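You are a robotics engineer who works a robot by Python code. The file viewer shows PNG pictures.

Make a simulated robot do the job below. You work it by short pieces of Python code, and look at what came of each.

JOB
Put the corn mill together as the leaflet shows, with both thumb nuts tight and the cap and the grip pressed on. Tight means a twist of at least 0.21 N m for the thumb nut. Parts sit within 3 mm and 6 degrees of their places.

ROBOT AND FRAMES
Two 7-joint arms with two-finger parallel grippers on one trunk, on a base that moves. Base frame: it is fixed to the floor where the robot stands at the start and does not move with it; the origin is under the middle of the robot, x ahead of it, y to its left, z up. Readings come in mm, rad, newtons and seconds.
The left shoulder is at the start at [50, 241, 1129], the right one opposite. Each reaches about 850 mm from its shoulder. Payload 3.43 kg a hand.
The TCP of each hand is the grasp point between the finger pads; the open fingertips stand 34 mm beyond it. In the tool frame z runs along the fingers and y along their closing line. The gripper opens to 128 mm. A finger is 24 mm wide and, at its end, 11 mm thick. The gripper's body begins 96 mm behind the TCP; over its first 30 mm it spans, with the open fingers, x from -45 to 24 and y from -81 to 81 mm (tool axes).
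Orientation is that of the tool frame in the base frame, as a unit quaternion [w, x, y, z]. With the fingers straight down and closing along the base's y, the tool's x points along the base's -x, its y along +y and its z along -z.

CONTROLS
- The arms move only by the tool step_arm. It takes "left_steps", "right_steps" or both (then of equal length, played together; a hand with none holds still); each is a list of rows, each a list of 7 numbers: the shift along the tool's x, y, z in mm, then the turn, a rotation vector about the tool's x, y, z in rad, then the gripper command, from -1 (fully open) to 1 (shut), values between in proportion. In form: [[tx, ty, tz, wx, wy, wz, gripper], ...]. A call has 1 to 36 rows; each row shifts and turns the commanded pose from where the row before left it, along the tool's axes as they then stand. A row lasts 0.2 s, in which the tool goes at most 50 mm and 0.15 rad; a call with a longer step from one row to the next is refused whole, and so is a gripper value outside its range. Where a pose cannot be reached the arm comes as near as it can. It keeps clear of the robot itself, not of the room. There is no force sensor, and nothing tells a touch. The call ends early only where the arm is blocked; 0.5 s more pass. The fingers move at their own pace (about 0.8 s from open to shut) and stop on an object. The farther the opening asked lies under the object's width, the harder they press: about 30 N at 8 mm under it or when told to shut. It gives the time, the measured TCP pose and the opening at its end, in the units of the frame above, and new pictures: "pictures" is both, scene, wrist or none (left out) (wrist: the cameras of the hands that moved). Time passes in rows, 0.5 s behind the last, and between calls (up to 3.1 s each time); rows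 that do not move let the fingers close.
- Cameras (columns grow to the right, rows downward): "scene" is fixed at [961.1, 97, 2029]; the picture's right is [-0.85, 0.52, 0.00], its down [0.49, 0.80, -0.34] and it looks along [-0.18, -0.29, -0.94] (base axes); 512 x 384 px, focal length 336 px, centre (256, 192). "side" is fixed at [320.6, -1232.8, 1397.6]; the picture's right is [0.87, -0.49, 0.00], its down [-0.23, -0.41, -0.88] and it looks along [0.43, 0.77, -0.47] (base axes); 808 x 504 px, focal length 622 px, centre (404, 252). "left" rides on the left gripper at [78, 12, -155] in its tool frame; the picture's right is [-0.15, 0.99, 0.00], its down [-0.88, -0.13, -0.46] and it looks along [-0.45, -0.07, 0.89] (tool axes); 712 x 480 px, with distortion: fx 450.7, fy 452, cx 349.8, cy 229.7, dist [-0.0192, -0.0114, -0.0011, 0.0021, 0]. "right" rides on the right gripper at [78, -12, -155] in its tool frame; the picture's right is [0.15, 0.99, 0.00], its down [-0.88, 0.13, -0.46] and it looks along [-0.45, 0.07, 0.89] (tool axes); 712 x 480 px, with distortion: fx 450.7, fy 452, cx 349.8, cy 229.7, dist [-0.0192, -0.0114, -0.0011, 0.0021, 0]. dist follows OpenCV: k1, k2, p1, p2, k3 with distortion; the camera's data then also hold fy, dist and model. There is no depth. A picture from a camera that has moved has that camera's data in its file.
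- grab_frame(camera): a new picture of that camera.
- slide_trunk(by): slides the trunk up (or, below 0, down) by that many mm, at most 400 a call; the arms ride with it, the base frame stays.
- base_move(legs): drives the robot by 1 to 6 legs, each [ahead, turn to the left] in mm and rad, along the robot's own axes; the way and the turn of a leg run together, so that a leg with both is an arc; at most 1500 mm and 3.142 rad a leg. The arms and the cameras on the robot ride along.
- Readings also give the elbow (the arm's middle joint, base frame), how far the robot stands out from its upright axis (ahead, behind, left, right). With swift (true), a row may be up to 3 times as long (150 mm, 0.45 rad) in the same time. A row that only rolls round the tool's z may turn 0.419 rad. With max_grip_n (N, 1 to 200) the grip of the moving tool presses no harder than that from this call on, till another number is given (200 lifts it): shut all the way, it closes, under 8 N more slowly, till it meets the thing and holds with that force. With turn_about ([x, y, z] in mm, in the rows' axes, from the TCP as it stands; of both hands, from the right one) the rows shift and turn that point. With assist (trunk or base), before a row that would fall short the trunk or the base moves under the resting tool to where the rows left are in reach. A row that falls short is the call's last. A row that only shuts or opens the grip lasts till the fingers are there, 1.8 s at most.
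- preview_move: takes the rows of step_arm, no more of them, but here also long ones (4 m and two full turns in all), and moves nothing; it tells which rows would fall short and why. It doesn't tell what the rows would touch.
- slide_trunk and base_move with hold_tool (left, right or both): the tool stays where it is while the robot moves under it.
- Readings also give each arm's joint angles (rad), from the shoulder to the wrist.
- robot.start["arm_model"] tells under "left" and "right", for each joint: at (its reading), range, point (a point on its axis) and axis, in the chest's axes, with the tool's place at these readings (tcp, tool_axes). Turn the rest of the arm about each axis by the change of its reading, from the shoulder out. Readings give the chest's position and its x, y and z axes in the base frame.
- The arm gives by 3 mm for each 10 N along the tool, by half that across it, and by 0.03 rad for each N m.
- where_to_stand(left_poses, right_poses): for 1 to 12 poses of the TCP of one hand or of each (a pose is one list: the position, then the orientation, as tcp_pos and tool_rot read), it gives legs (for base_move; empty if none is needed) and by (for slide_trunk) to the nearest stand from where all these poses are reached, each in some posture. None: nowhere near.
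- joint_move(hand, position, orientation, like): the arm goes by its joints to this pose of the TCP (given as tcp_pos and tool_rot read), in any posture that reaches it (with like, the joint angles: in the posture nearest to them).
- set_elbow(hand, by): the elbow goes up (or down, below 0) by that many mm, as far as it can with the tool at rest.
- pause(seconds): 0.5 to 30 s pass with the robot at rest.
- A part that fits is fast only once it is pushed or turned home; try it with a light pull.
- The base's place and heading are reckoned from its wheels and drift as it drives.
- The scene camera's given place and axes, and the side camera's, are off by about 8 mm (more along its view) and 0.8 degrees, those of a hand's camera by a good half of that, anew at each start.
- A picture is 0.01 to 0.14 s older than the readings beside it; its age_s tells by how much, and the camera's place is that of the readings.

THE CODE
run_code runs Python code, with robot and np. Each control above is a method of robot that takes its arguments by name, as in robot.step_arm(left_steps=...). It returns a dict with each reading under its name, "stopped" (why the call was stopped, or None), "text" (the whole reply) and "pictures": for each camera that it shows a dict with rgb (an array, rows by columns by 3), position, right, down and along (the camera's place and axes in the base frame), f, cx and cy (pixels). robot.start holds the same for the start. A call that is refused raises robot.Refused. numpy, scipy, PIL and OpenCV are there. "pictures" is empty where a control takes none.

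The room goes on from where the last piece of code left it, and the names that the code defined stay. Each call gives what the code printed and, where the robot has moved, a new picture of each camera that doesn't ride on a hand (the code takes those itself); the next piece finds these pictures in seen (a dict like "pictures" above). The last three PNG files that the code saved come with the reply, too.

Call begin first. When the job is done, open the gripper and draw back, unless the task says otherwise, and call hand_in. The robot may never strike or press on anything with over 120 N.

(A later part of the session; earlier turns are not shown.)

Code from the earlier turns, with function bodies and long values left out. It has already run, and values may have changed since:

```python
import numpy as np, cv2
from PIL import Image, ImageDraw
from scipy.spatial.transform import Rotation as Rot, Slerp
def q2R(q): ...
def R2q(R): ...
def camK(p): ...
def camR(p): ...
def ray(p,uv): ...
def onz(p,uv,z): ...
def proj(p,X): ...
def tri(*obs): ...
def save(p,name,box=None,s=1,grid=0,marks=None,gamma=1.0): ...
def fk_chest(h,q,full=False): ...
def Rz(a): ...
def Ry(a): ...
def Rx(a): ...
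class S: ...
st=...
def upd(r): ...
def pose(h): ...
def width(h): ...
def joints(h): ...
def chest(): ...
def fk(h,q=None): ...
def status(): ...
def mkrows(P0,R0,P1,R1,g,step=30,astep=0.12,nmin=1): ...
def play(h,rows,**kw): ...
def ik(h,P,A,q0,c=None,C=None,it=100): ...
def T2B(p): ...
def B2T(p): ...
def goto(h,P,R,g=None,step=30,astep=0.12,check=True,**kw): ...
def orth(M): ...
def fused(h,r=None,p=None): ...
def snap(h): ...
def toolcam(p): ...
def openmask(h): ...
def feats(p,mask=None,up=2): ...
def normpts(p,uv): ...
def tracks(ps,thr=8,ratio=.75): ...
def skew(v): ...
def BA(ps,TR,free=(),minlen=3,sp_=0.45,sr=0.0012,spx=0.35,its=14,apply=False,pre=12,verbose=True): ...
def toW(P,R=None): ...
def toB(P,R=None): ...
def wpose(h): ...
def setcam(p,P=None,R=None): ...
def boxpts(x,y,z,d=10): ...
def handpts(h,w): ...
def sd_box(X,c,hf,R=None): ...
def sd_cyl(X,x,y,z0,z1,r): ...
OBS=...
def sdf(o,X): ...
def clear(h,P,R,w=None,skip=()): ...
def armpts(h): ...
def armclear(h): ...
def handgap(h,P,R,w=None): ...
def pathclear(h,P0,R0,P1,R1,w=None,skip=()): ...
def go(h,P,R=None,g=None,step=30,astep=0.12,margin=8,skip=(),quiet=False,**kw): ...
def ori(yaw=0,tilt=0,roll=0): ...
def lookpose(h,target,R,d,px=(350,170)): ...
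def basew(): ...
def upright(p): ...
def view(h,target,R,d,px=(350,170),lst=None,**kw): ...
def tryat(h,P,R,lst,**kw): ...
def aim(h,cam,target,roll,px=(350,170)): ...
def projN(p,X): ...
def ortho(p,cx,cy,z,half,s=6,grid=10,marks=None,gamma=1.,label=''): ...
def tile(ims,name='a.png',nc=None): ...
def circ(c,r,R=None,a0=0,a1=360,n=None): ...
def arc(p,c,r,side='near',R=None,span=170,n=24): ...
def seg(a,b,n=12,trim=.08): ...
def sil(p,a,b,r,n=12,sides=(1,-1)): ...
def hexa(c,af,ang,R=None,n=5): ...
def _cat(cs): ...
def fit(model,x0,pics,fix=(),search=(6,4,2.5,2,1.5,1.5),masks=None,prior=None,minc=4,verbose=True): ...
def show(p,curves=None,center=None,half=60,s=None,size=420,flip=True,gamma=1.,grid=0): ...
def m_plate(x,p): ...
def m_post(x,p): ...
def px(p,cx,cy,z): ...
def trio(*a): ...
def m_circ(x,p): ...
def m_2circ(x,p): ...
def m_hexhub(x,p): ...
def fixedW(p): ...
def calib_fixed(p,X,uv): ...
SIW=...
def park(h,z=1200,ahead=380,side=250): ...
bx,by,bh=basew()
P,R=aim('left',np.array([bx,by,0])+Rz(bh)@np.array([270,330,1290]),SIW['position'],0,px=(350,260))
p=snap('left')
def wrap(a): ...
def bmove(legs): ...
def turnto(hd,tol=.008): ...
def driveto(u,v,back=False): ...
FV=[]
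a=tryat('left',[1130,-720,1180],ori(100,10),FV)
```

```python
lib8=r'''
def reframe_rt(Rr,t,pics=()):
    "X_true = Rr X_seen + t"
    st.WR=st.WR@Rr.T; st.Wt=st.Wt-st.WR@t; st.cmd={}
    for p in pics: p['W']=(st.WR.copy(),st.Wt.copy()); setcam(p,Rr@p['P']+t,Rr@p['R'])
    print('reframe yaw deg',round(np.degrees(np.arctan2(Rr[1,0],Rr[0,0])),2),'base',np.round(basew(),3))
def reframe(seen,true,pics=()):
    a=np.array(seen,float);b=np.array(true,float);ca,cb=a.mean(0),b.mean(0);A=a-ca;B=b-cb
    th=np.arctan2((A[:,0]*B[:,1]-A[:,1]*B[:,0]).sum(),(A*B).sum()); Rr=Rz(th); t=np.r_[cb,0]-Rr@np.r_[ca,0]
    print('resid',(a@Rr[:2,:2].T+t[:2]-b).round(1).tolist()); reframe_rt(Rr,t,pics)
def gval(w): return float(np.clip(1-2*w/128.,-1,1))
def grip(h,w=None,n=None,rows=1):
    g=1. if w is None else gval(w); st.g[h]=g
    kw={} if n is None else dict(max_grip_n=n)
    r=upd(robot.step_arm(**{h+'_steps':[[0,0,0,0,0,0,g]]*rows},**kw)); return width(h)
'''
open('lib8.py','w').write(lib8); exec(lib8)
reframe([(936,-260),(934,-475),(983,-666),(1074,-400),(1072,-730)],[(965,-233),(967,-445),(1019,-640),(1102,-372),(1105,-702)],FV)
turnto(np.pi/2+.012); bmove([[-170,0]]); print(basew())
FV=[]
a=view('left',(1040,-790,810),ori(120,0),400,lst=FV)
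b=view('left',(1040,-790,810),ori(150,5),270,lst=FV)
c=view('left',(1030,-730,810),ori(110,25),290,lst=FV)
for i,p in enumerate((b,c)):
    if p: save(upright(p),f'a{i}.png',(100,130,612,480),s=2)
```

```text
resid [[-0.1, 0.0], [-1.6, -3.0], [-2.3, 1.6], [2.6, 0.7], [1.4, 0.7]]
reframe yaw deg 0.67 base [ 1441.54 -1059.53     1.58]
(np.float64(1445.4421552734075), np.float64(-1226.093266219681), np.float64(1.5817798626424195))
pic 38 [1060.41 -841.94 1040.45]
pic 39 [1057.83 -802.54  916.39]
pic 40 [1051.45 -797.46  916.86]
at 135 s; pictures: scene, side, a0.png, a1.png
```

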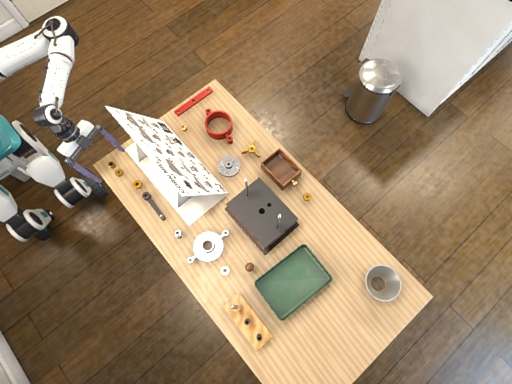

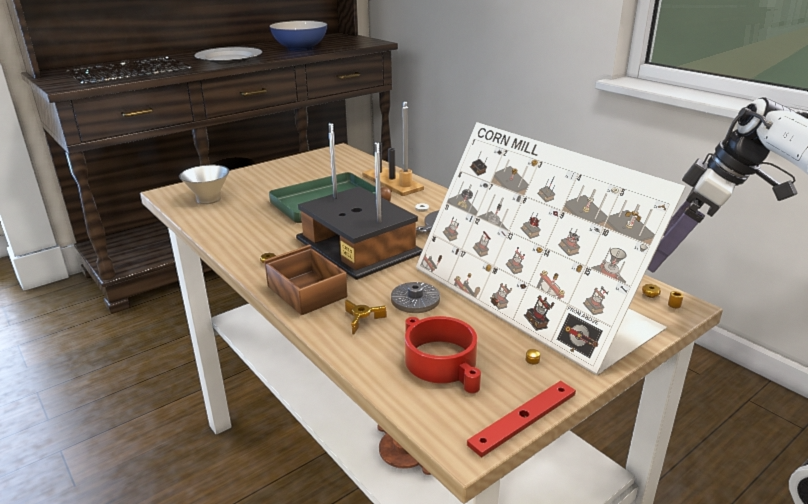

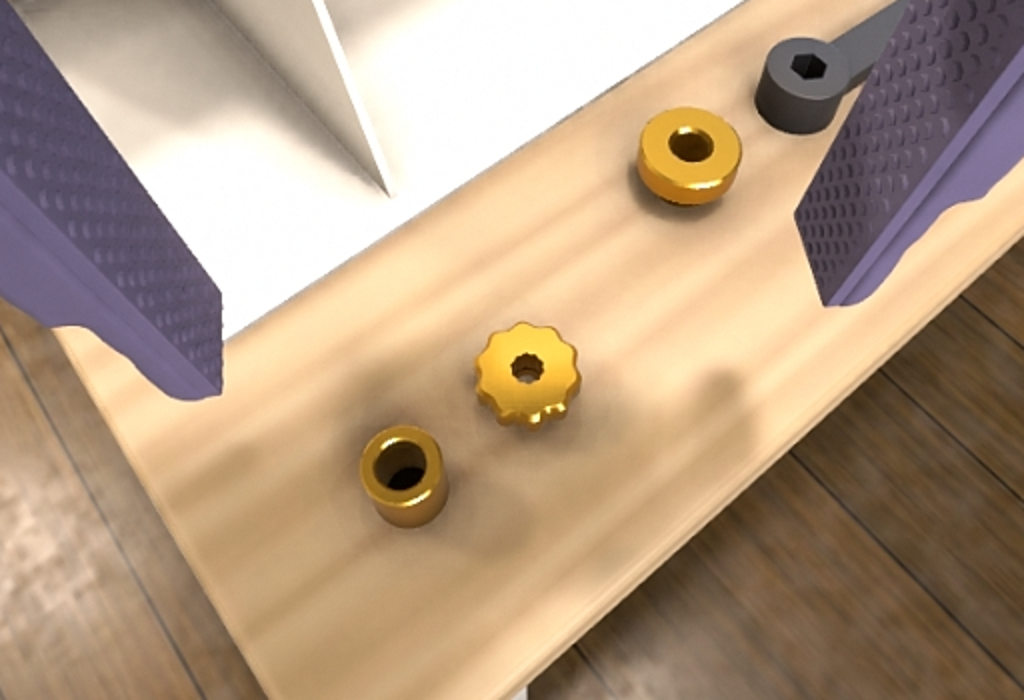

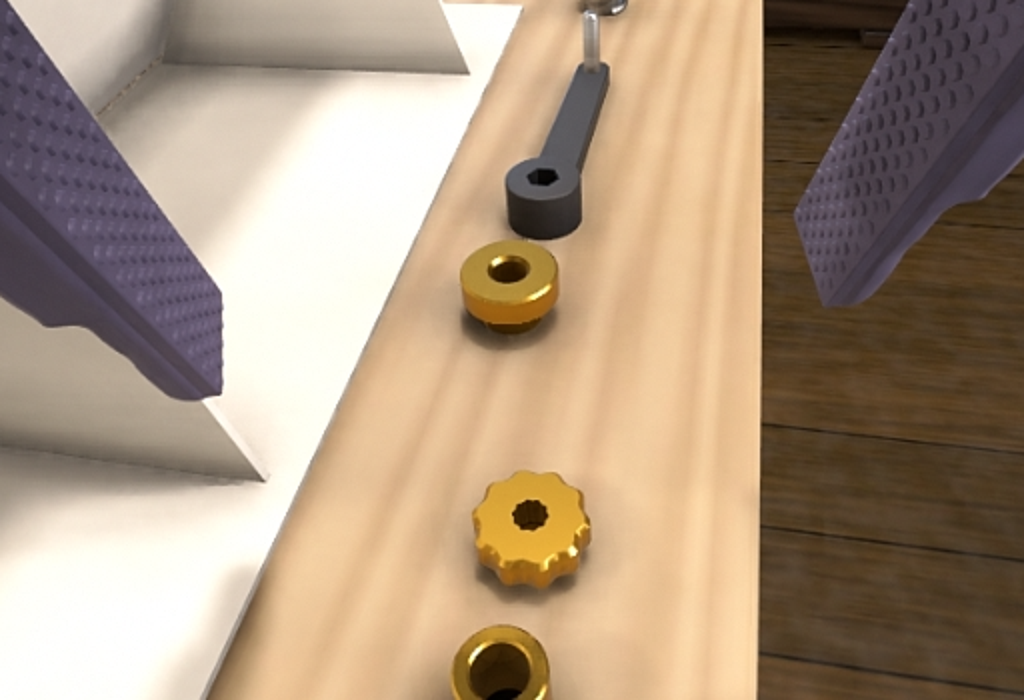

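```python
def U(x,y,box=(100,130),s=2): return (711-(box[0]+(x+.5)/s-.5),479-(box[1]+(y+.5)/s-.5))
a,b,c=FV
g_sl=tri((b,U(400,463)),(c,U(499,667)))[0]; g_n=tri((b,U(527,367)),(c,U(530,515)))[0]; g_b=tri((b,U(691,143)),(c,U(509,268)))[0]; g_c=tri((b,U(808,65)),(c,U(543,177)))[0]
print(g_sl,g_n,g_b,g_c)
D=lambda g,**k:dict(x=g[0],y=g[1],z=g[2],**k)
def m_tube(x,p):
    c=np.array([x['x'],x['y'],x['z']]); return [arc(p,c,x['r']-.3,'far'),circ(c,x['r2'],n=24)]+sil(p,c-[0,0,2],c-[0,0,x['h']-2],x['r'],6)+[arc(p,c-[0,0,x['h']],x['r']-.3,span=150)]
def m_nut(x,p):
    c=np.array([x['x'],x['y'],x['z']]); a=np.radians(np.arange(0,360,6)); f=lambda a:c+(x['r']+x['amp']*np.cos(10*(a-np.radians(x['a']))))[:,None]*np.c_[np.cos(a),np.sin(a),0*a]
    X=f(a);T=f(a+.001)-X;T/=np.linalg.norm(T,axis=1)[:,None]; return [(X,T),circ(c,x['r2'],n=24)]
x_sl=fit(m_tube,D(g_sl,r=11,r2=6.8,h=g_sl[2]-801),FV)
x_b=fit(m_tube,D(g_b,r=16,r2=6.8,h=10),FV)
x_c=fit(lambda x,p:m_hexhub(x,p)+[arc(p,(x['x'],x['y'],x['z0']),x['r'],span=120)],D(g_c,r=14,af=11.4,a=20,z0=801),FV)
x_n=fit(m_circ,D(g_n,r=4.5),FV)
tile([show(c,m_tube(x_b,c),size=360),show(b,m_tube(x_sl,b),size=360),show(c,m_hexhub(x_c,c),size=360),ortho(b,x_n['x'],x_n['y'],x_n['z'],20,9,5)])
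```

```text
[1047.73 -835.92  824.7 ] [1044.33 -790.66  815.66] [1018.88 -701.97  823.39] [1019.07 -644.88  821.71]
x=1047.72 y=-836.12 z=823.06(±0.46) r=11.01 r2=6.92 h=23.88(±0.92) | inl 173/252 rms 0.55
x=1018.83 y=-702.06 z=822.87 r=16.75 r2=7.28 h=10.16 | inl 244/252 rms 0.35
x=1019.07 y=-644.49 z=821.20 r=14.73 af=11.39 a=-1.83(±4.44) z0=801.74 | inl 277/306 rms 0.30
x=1044.74 y=-791.13 z=816.54(±0.45) r=4.55 | inl 140/144 rms 0.42
at 135 s; pictures: a.png
```

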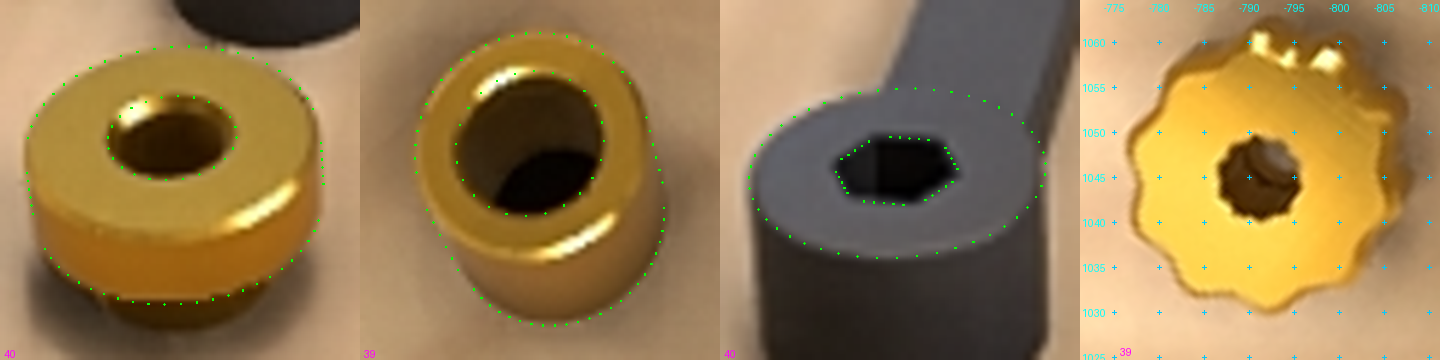

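```python
lib9=r'''
ZT=801.3
def perr(h,P,R):
    P1,R1=wpose(h); return P1-np.array(P,float), Rot.from_matrix(R1@R.T).as_rotvec()*1000
def fine(h,P,R=None,tol=.6,n=2,**kw):
    P=np.array(P,float)
    if R is None: R=st.cmd[h][1]
    go(h,P,R,quiet=True,**kw)
    for i in range(n):
        e,a=perr(h,P,R)
        if np.linalg.norm(e)<tol and np.linalg.norm(a)<3: break
        go(h,P,R,margin=None,quiet=True)
    return perr(h,P,R)
def rel(h,d,step=10,rot=None,extra=0,**kw):
    "open-loop shift of the commanded pose in W axes"
    P0,R0=wpose(h); d=np.array(d,float); R1=R0 if rot is None else Rot.from_rotvec(rot).as_matrix()@R0
    rows=mkrows(P0,R0,P0+d,R1,st.g[h],step)+[[0,0,0,0,0,0,st.g[h]]]*extra
    r=play(h,rows,**kw)
    if h in st.cmd: st.cmd[h]=(st.cmd[h][0]+d,st.cmd[h][1] if rot is None else Rot.from_rotvec(rot).as_matrix()@st.cmd[h][1])
    if r['stopped']: raise RuntimeError('stopped')
    return lag(h)
def lag(h): return wpose(h)[0]-st.cmd[h][0] if h in st.cmd else None
def pick(h,P,R,w0,n=20,hover=45,skip=(),lift=60,margin=1.5,look=True):
    P=np.array(P,float); grip(h,w0)
    print('hover',*fine(h,P+[0,0,hover],R,skip=skip))
    c=pathclear(h,P+[0,0,hover],R,P,R,skip=skip)
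    if c[0]<margin: raise RuntimeError(f'too close {c}')
    rel(h,[0,0,-hover+6],15); e,a=fine(h,P+[0,0,6],R,margin=None); print('low',e,a); print('at',rel(h,[0,0,-6],6))
    w=grip(h,None,n); p0=snap(h); print('width',w,'grasp pose',p0['P'],'lag',lag(h))
    if lift: rel(h,[0,0,5],5); rel(h,[0,0,lift-5],20)
    p1=snap(h); print('width',width(h)); return p0,p1
def place(h,P,R,w1,hover=40,skip=(),lift=70,margin=1.5):
    P=np.array(P,float); print('hover',*fine(h,P+[0,0,hover],R,skip=skip))
    c=pathclear(h,P+[0,0,hover],R,P,R,w=w1,skip=skip)
    if c[0]<margin: raise RuntimeError(f'too close {c}')
    rel(h,[0,0,-hover+5],12); print('low',*fine(h,P+[0,0,5],R,margin=None)); print('at',rel(h,[0,0,-5],2.5))
    grip(h,w1); p0=snap(h); rel(h,[0,0,lift],20); return p0,snap(h)
def inhand(p,size=420,c=(0,0,25),half=90,curves=None,gamma=1.): return show(toolcam(p),curves,c,half,size=size,gamma=gamma)
'''
open('lib9.py','w').write(lib9); exec(lib9)
OBS['table']=('box',(789,-294,781.3),(314,603,20))
OBS['nut2']=('cyl',1044.5,-791,801,817,15.5)
R=ori(100,0)
go('left',[1050,-830,930],R)
p0,p1=pick('left',(1047.7,-836.1,ZT+4+34),R,50)
tile([inhand(p0),inhand(p1)])
```

```text
arm near [(36, 'leaf'), (183, 'leafrib2')]
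arm near [(37, 'leaf'), (185, 'leafrib2')]
arm near [(36, 'leaf'), (184, 'leafrib2')]
hover [-0.58  0.57 -0.05] [-1.02 -3.61 -3.7 ]
arm near [(24, 'leaf'), (151, 'leafrib2')]
arm near [(22, 'leaf'), (149, 'leafrib2')]
arm near [(23, 'leaf'), (149, 'leafrib2')]
low [-1.09 -0.45 -0.4 ] [4.63 3.14 5.23]
at [-1.11 -0.27 -0.34]
width 0.0 grasp pose [1046.29 -836.97  838.94] lag [-1.29 -0.78 -0.39]
width 0.0
at 147 s; pictures: scene, side, a.png
```

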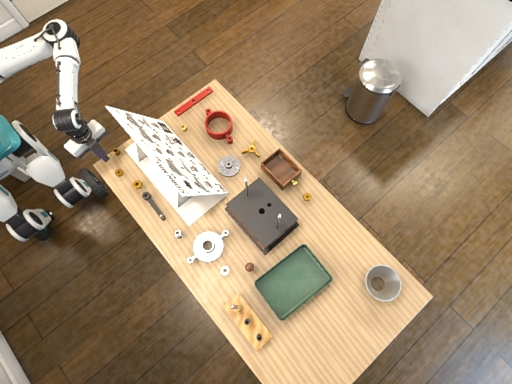

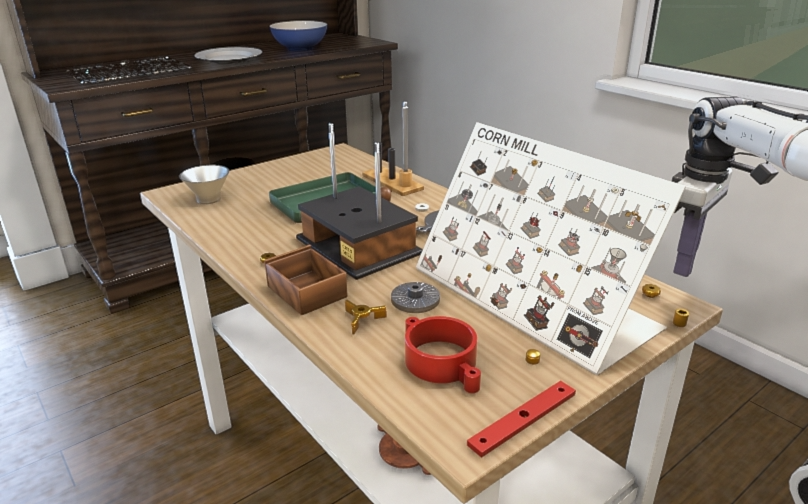

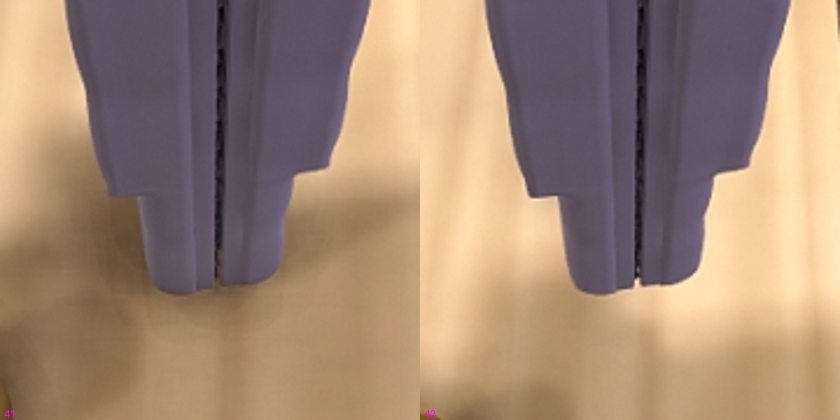

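```python
print(onz(SIW,(681,311),823),onz(SIW,(676,292),823))
for w in (50,30,70):
    print(w,gval(w),grip('left',w),st.r['time'])
p2=snap('left')
tile([Image.fromarray(upright(p0)),Image.fromarray(upright(p2))]); status()
```

```text
[1008.45 -863.04  823.  ] [1057.58 -824.38  823.  ]
50 0.21875 50.5 148.3
30 0.53125 32.6 149.3
70 -0.09375 70.3 150.3
left [1138.1, -690.1, 899.0] [0.0, 0.814, -0.581, -0.002] w 70.3 q [2.021, 1.346, -2.054, 1.953, 1.641, -1.494, 0.749] el [1033.4, -972.2, 1158.4]
right [1772.2, -601.0, 1200.1] [-0.055, 0.758, -0.646, -0.067] w 128.1 q [-0.333, 2.351, 0.99, 1.754, 2.29, -1.707, 0.796] el [2010.7, -810.7, 1338.6]
base [1587.9, -1015.0, 1.732] chest [1588.0, -1016.1, 1127.1] trunk [-299.0, 102.0] out [441.0, 280.0, 605.0, 523.0] t 150.3
at 150 s; pictures: scene, side, a.png
```

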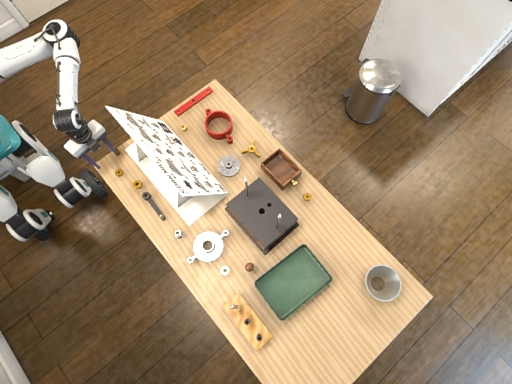

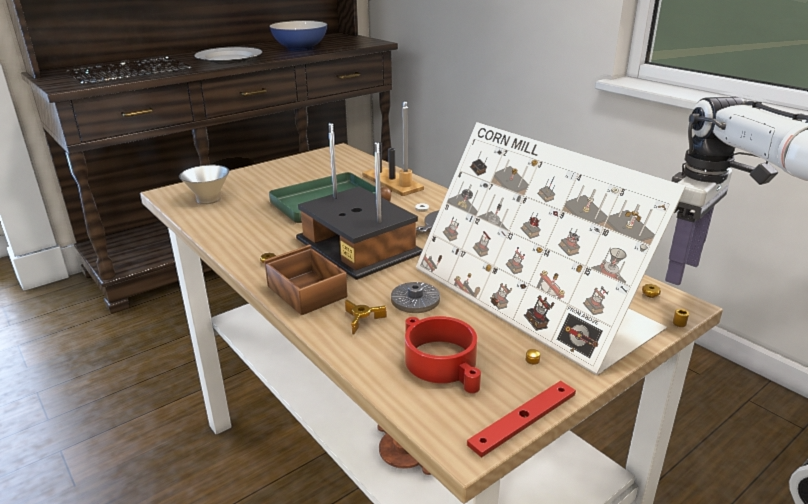

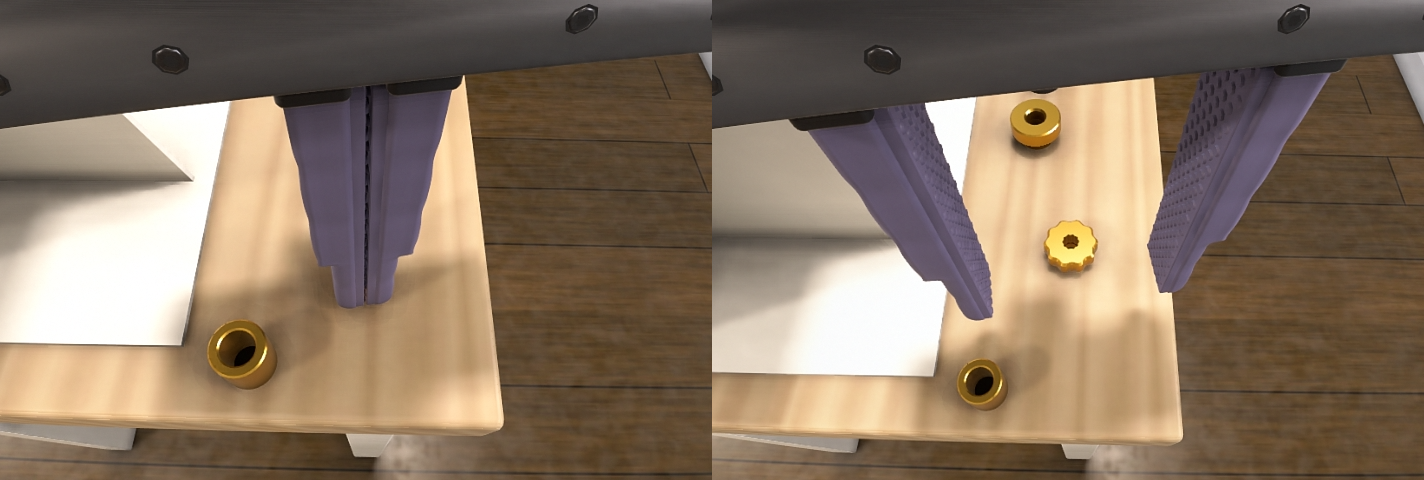

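```python
print('nut check',onz(p2,U(1070-712,241,(0,0),1),816))
g=onz(p2,U(980-712,378,(0,0),1),823); print(g)
go('left',[1060,-850,930],ori(140,10)); grip('left',60)
q1=snap('left')
R=ori(170,12)
go('left',[1025,-872,890],R); q2=snap('left')
x_sl=fit(m_tube,D(g,r=11,r2=6.8,h=22),[p0,p2,q1,q2])
tile([show(p,m_tube(x_sl,p),size=300) for p in (p0,p2,q1,q2)])
```

```text
nut check [1043.98 -791.66  816.  ]
[1003.1  -871.76  823.  ]
x=1002.27 y=-872.65 z=822.34 r=10.93 r2=6.81 h=22.64(±0.40) | inl 250/336 rms 0.50
at 154 s; pictures: scene, side, a.png
```

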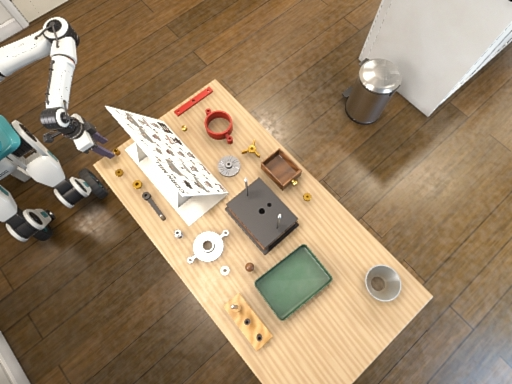

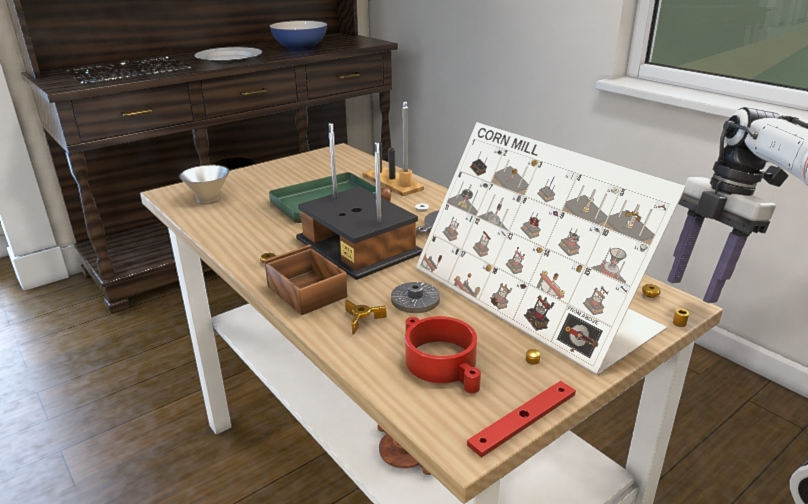

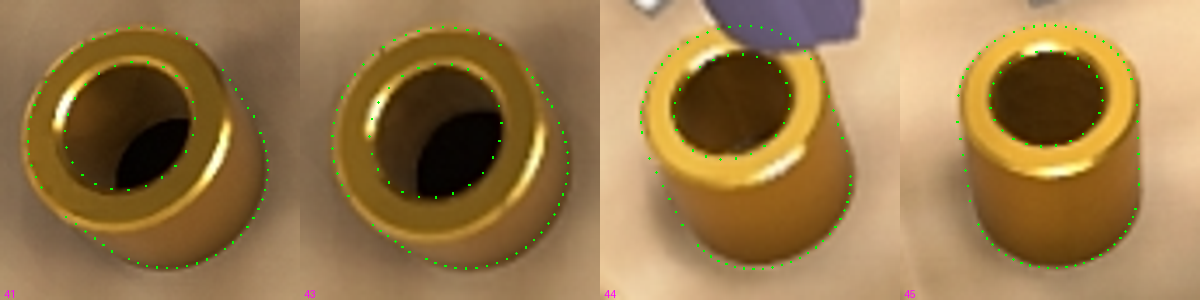

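```python
def tcp_for(pt,R,g): return np.array(pt,float)-R@np.array(g,float)
R=ori(172,12); P=tcp_for((1002.3,-872.7,817),R,(0,0,24))
print(clear('left',P,R,46)[:3])
grip('left',46); print(fine('left',P+[0,0,30],R)); s1=snap('left')
rel('left',[0,0,-22],8); s2=snap('left'); print(lag('left'))
rel('left',[0,0,-8],8); s3=snap('left'); print(lag('left'),perr('left',P,R))
tile([inhand(s1),inhand(s2),inhand(s3)])
```

```text
[(3.4, 'finger', 'table'), (18.1, 'finger', 'leafback'), (37.4, 'finger', 'nut2')]
(array([0.45, 0.59, 0.29]), array([-4.1 ,  2.28,  1.61]))
[0.34 0.06 0.79]
[ 0.39  0.04 -0.16] (array([ 0.39,  0.04, -0.16]), array([-3.39,  3.66,  2.07]))
at 158 s; pictures: scene, side, a.png
```

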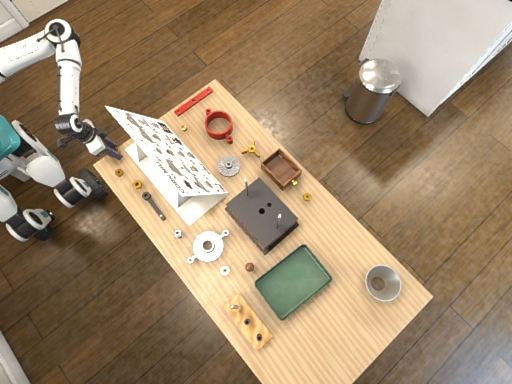

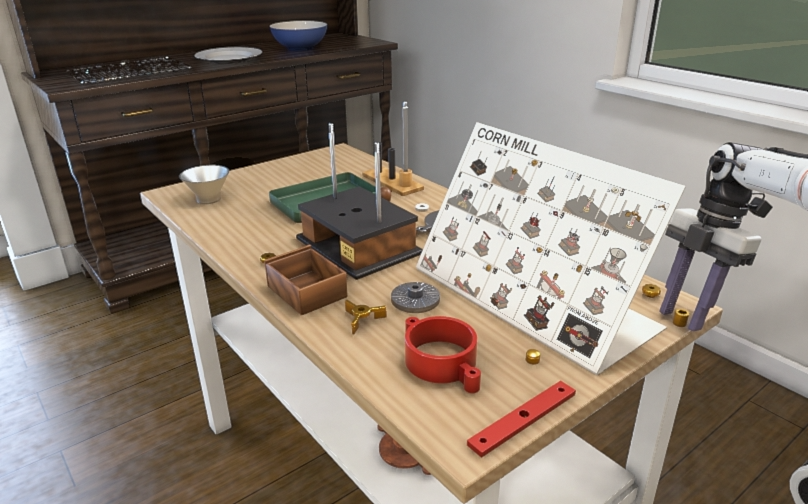

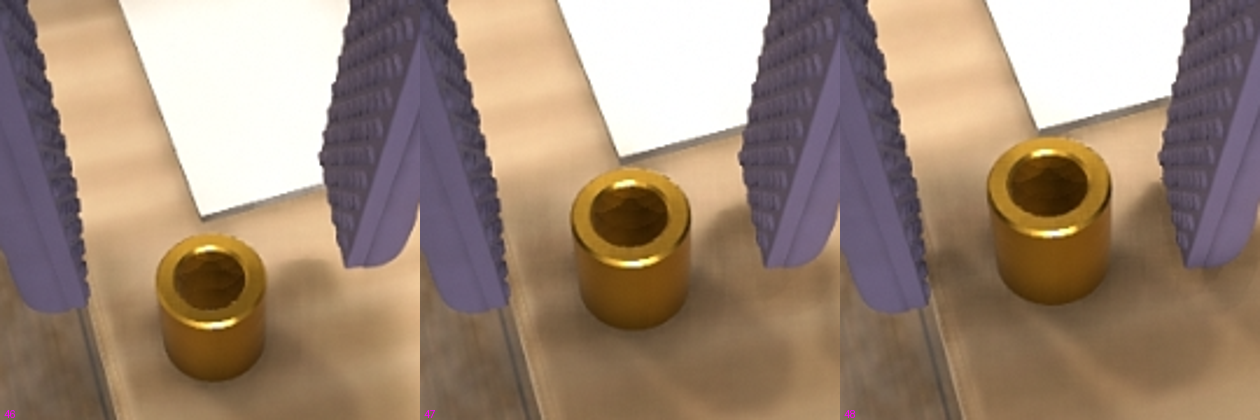

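```python
print(grip('left',29),st.r['time']); s1=snap('left')
print(grip('left',None,6),st.r['time']); s2=snap('left')
if width('left')>15: print(grip('left',None,18),st.r['time'])
s3=snap('left')
tile([inhand(s1),inhand(s2),inhand(s3)])
```

```text
29.0 159.5
21.4 160.7
20.7 161.4
at 161 s; pictures: scene, side, a.png
```

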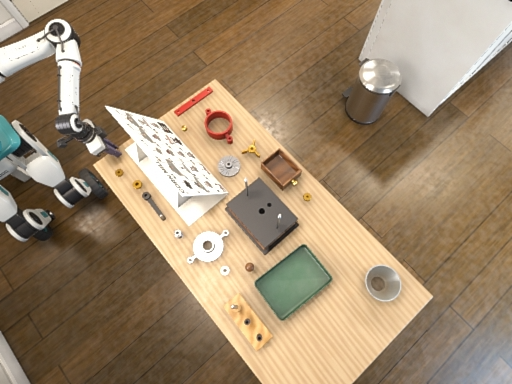

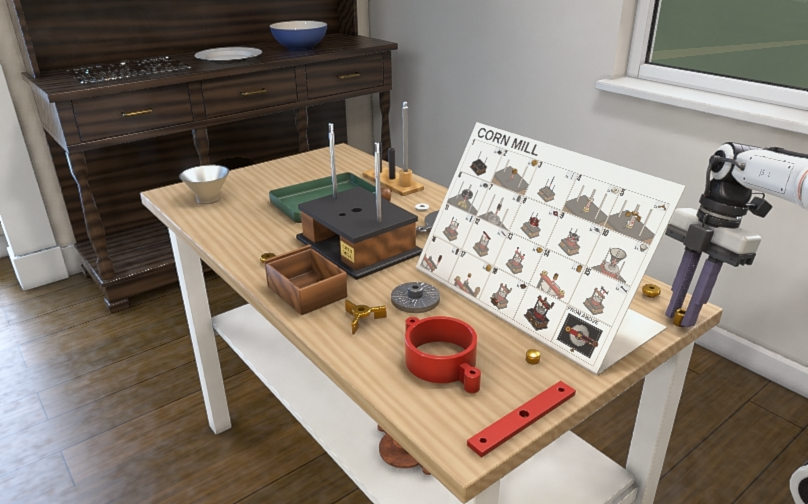

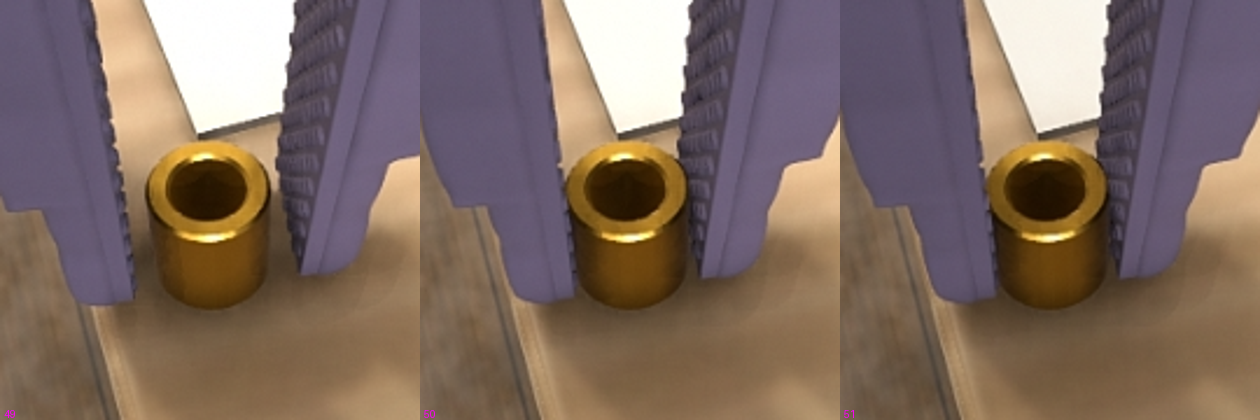

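```python
HELD=dict(R=s3['R'],P=s3['P'])
rel('left',[0,0,8],4); rel('left',[15,0,60],15); print(width('left'))
go('left',[1120,-850,1000],ori(140,12)); park('left'); print(width('left')); status()
print(armclear('left'))
bmove([[900,0]]); print(basew())
FV=[]; a=tryat('left',[930,-100,1130],ori(170,10),FV)
ortho(a,800,-130,803,(200,250),2,50).save('a.png')
```

```text
20.6
20.6
left [1282.3, -682.9, 1199.4] [-0.057, 0.757, -0.647, -0.066] w 20.6 q [2.484, 0.878, -1.702, 1.761, 2.131, -1.904, 0.944] el [1097.2, -910.0, 1295.1]
right [1772.3, -600.9, 1200.0] [-0.056, 0.759, -0.645, -0.066] w 128.1 q [-0.335, 2.351, 0.99, 1.758, 2.288, -1.705, 0.796] el [2013.7, -807.2, 1340.1]
base [1587.9, -1015.0, 1.732] chest [1589.6, -1014.9, 1128.0] trunk [-299.0, 102.0] out [408.0, 280.0, 532.0, 523.0] t 167.3
[(223, 'leaf'), (383, 'table')]
(np.float64(1434.8661897594293), np.float64(-332.3309661905027), np.float64(1.5794455207700069))
skip [930, -100, 1130] PREVIEW: left hand would fall short: row 6, 7, 8, 9, 10, 11, 12 (row 6: joint 1, 6 at its end (1 is at the shoulder); short by 5.0 mm and 0.017 rad; another posture of the arm reaches the last pose; w
Traceback (most recent call last):
  File "code36", line 8, in <module>
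    ortho(a,800,-130,803,(200,250),2,50).save('a.png')
    ~~~~~^^^^^^^^^^^^^^^^^^^^^^^^^^^^^^^
TypeError: 'NoneType' object is not subscriptable
at 172 s; pictures: scene, side
```

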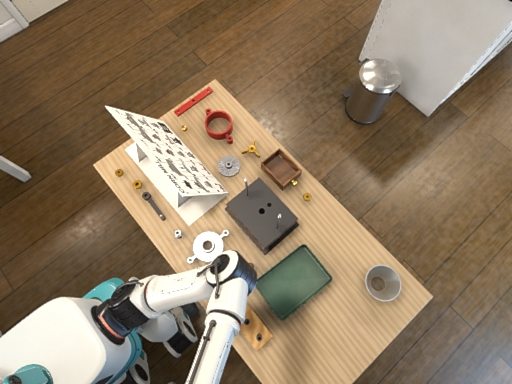

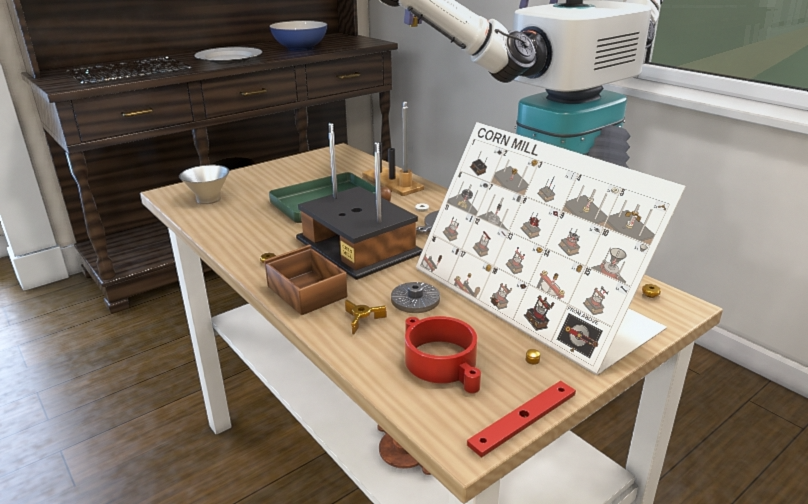

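```python
def reach(h,P,R):
    P0,R0=wpose(h); rows=mkrows(P0,R0,np.array(P,float),R,st.g[h])
    return robot.preview_move(**{h+'_steps':rows[:36]})['text'][:260]
for P,R in [([870,0,1060],ori(150,12)),([870,0,1100],ori(130,12)),([850,-20,1060],ori(170,12))]:
    print(reach('left',P,R), pathclear('left',*wpose('left'),np.array(P,float),R))
a=tryat('left',[870,0,1060],ori(150,12),FV)
if a: ortho(a,760,0,803,(200,250),2,50).save('a.png')
```

```text
left hand would fall short: row 10, 11, 12 (row 10: joint 1, 6 at its end (1 is at the shoulder); short by 19.0 mm and 0.052 rad; another posture of the arm reaches the last pose; with assist the robot looks for a place from which the rows are in reach) (109.0, 'finger', 'shaft', np.float64(0.65))
left hand would fall short: row 9, 10, 11, 12 (row 9: joint 1, 6 at its end (1 is at the shoulder); short by 7.0 mm and 0.017 rad; another posture of the arm reaches the last pose; with assist the robot looks for a place from which the rows are in reach) (123.5, 'finger', 'shaft', np.float64(0.62))
left hand would fall short: row 9, 10, 11, 12 (row 9: joint 1, 6 at its end (1 is at the shoulder); short by 20.0 mm and 0.07 rad; another posture of the arm reaches the last pose; with assist the robot looks for a place from which the rows are in reach) (99.0, 'finger', 'shaft', np.float64(0.61))
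skip [870, 0, 1060] PREVIEW: left hand would fall short: row 10, 11, 12 (row 10: joint 1, 6 at its end (1 is at the shoulder); short by 19.0 mm and 0.052 rad; another posture of the arm reaches the last pose; with assist
at 172 s; pictures: scene, side
```

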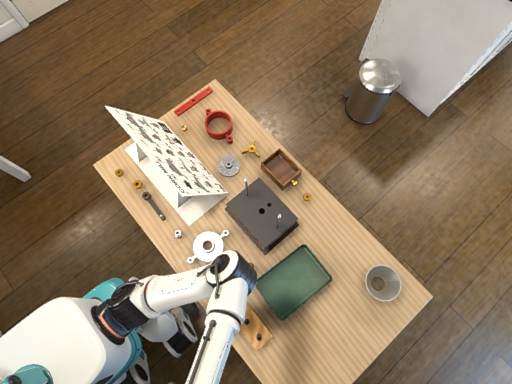

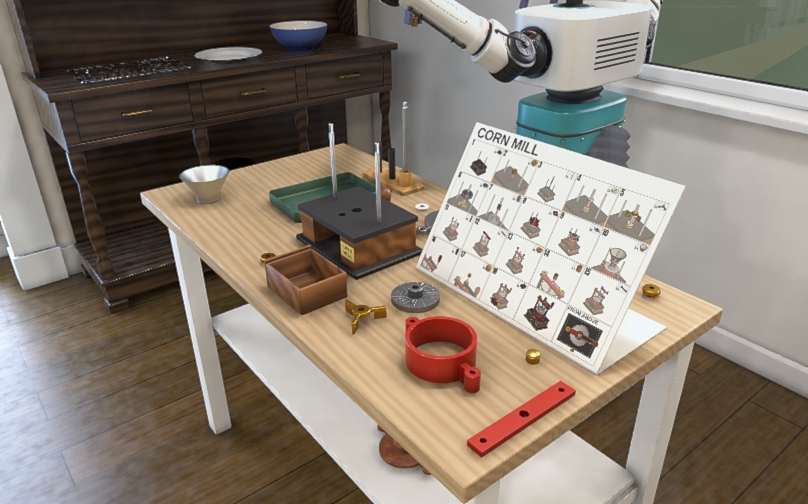

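```python
def reachs(h,wps):
    P0,R0=wpose(h); rows=[]; cl=[]
    for P,R in wps:
        P=np.array(P,float); rows+=mkrows(P0,R0,P,R,st.g[h],45,.14); cl.append(pathclear(h,P0,R0,P,R)); P0,R0=P,R
    return robot.preview_move(**{h+'_steps':rows[:36]})['text'][:230],len(rows),min(cl)
bmove([[-110,0]]); print(basew())
print(reachs('left',[([1130,60,1130],ori(100,12)),([900,20,1030],ori(125,12)),([800,-60,840],ori(135,12))]))
print(reachs('left',[([1130,80,1050],ori(100,12)),([900,20,980],ori(125,12)),([800,-60,840],ori(135,12))]))
```

```text
(np.float64(1435.336472313123), np.float64(-442.746494239413), np.float64(1.5777195050167294))
('every row is in reach', 16, (-13.5, 'finger', 'tray', np.float64(1.0)))
('every row is in reach', 16, (-13.5, 'finger', 'tray', np.float64(1.0)))
at 174 s; pictures: scene, side
```

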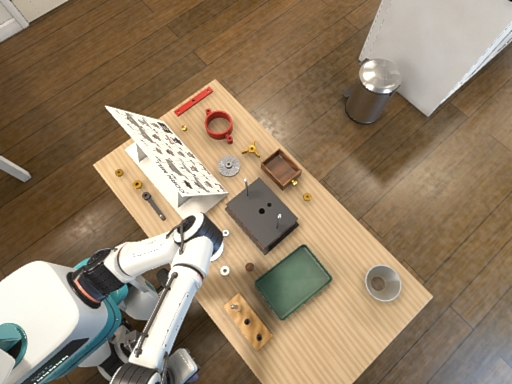

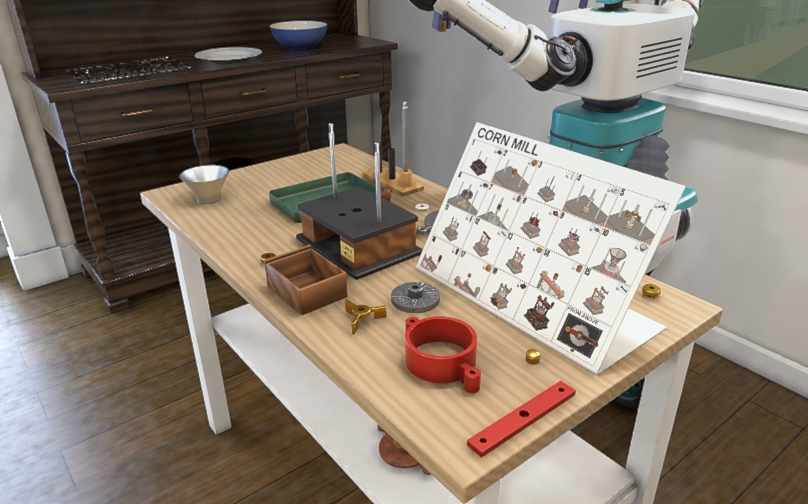

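```python
def el(h): return toW(st.r[h+'_elbow']).round()
go('left',[1130,40,1140],ori(100,12)); print(el('left'),armclear('left'))
go('left',[900,0,1080],ori(125,12)); print(el('left'),armclear('left')); a=snap('left')
go('left',[850,-70,980],ori(150,12)); print(el('left'),armclear('left')); b=snap('left')
tile([ortho(p,790,-30,803,(170,170),2,50) for p in (a,b)]); print(joints('left'))
```

```text
[ 967. -236. 1271.] [(170, 'leaf'), (182, 'shaft')]
[ 903. -316. 1193.] [(95, 'leaf'), (164, 'postR')]
arm near [(20, 'leaf'), (102, 'postR')]
[ 886. -382. 1130.] [(20, 'leaf'), (102, 'postR')]
[ 2.23  1.6  -1.96  1.7   1.4  -1.76  1.1 ]
at 179 s; pictures: scene, side, a.png
```

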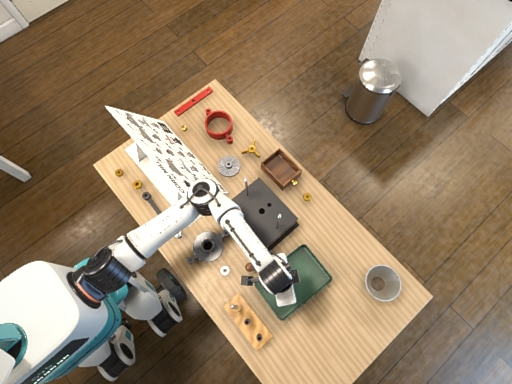

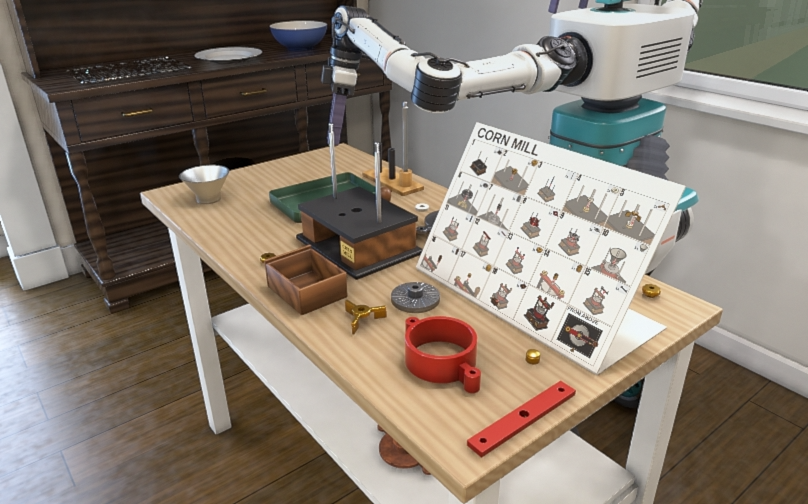

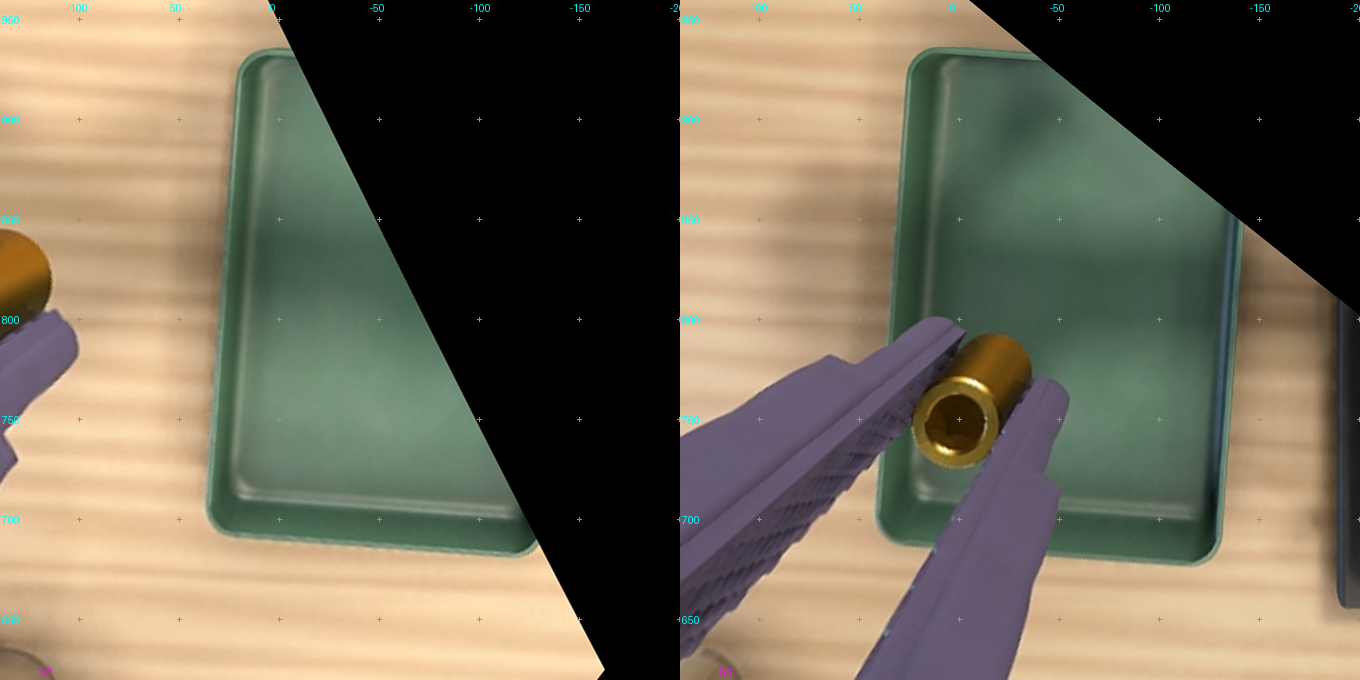

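```python
def trunk(by):
    r=upd(robot.slide_trunk(by=by)); st.cmd={}; print('chest z',st.r['chest position'][2])
trunk(95); bmove([[100,0]]); print(basew(),el('left'),armclear('left'))
FV=[]
for P,R in [([850,-20,1000],ori(150,12)),([840,-60,930],ori(175,12)),([840,-60,940],ori(125,25))]:
    tryat('left',P,R,FV); print(el('left'),armclear('left'),joints('left'))
tile([show(p,None,(356,200),200,size=480) for p in FV])
```

```text
chest z 1222.6
(np.float64(1435.7955459367786), np.float64(-342.8891998067674), np.float64(1.5741843015957673)) [ 882. -284. 1227.] [(160, 'leaf'), (177, 'postL')]
pic 54
[ 893. -343. 1175.] [(89, 'leaf'), (139, 'postR')] [ 2.27  1.85 -2.1   1.88  1.26 -1.67  1.09]
pic 55
[ 897. -367. 1165.] [(64, 'leaf'), (100, 'shaft')] [ 2.18  1.92 -2.21  1.9   1.15 -1.56  1.51]
arm near [(7, 'leaf'), (94, 'shaft')]
pic 56
[ 932. -439. 1146.] [(7, 'leaf'), (94, 'shaft')] [ 2.02  2.19 -2.04  2.09  1.06 -1.25  0.6 ]
at 187 s; pictures: scene, side, a.png
```

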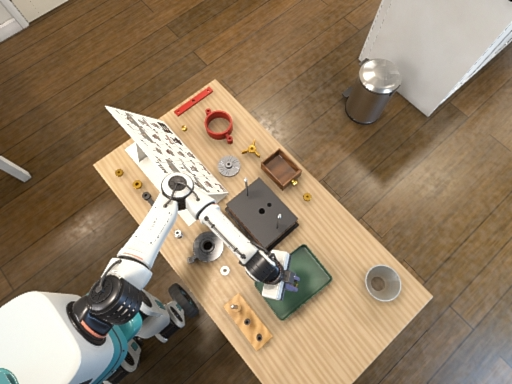

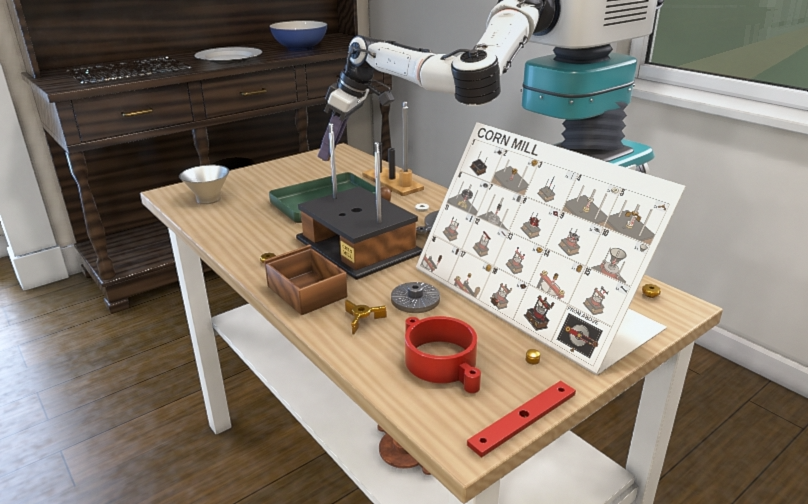

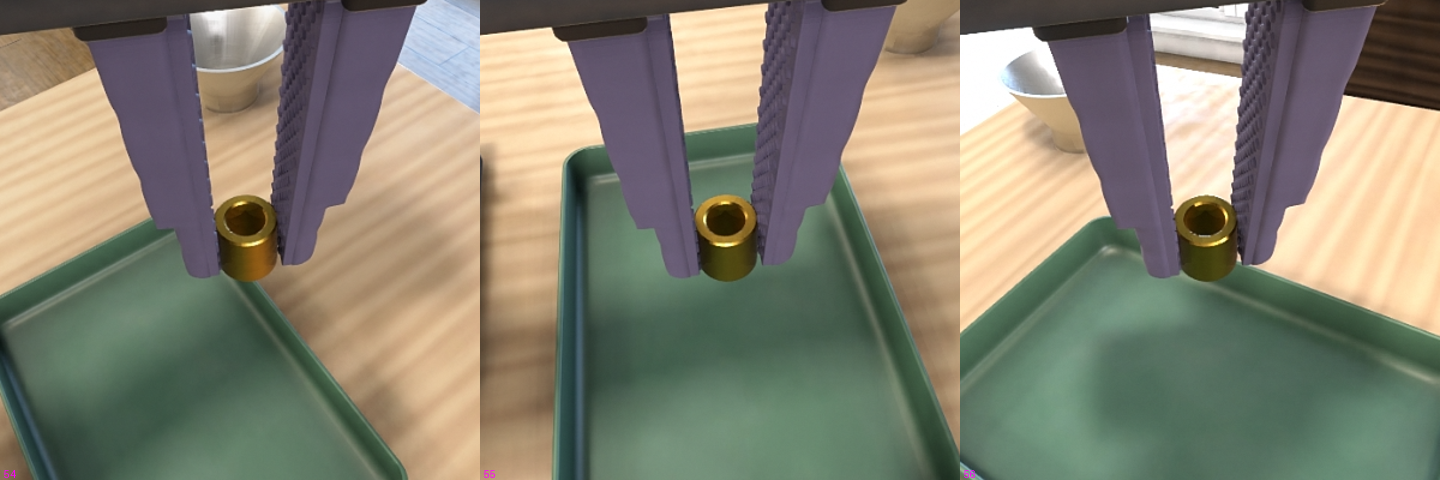

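```python
r=upd(robot.set_elbow(hand='left',by=120)); print(el('left'),armclear('left'),joints('left'))
print(wpose('left')[0])
```

```text
[ 914. -423. 1263.] [(95, 'shaft'), (123, 'leaf')] [ 1.28  2.07 -1.65  2.09  1.19 -0.88  0.81]
[839.98 -59.93 941.37]
at 189 s; pictures: scene, side
```

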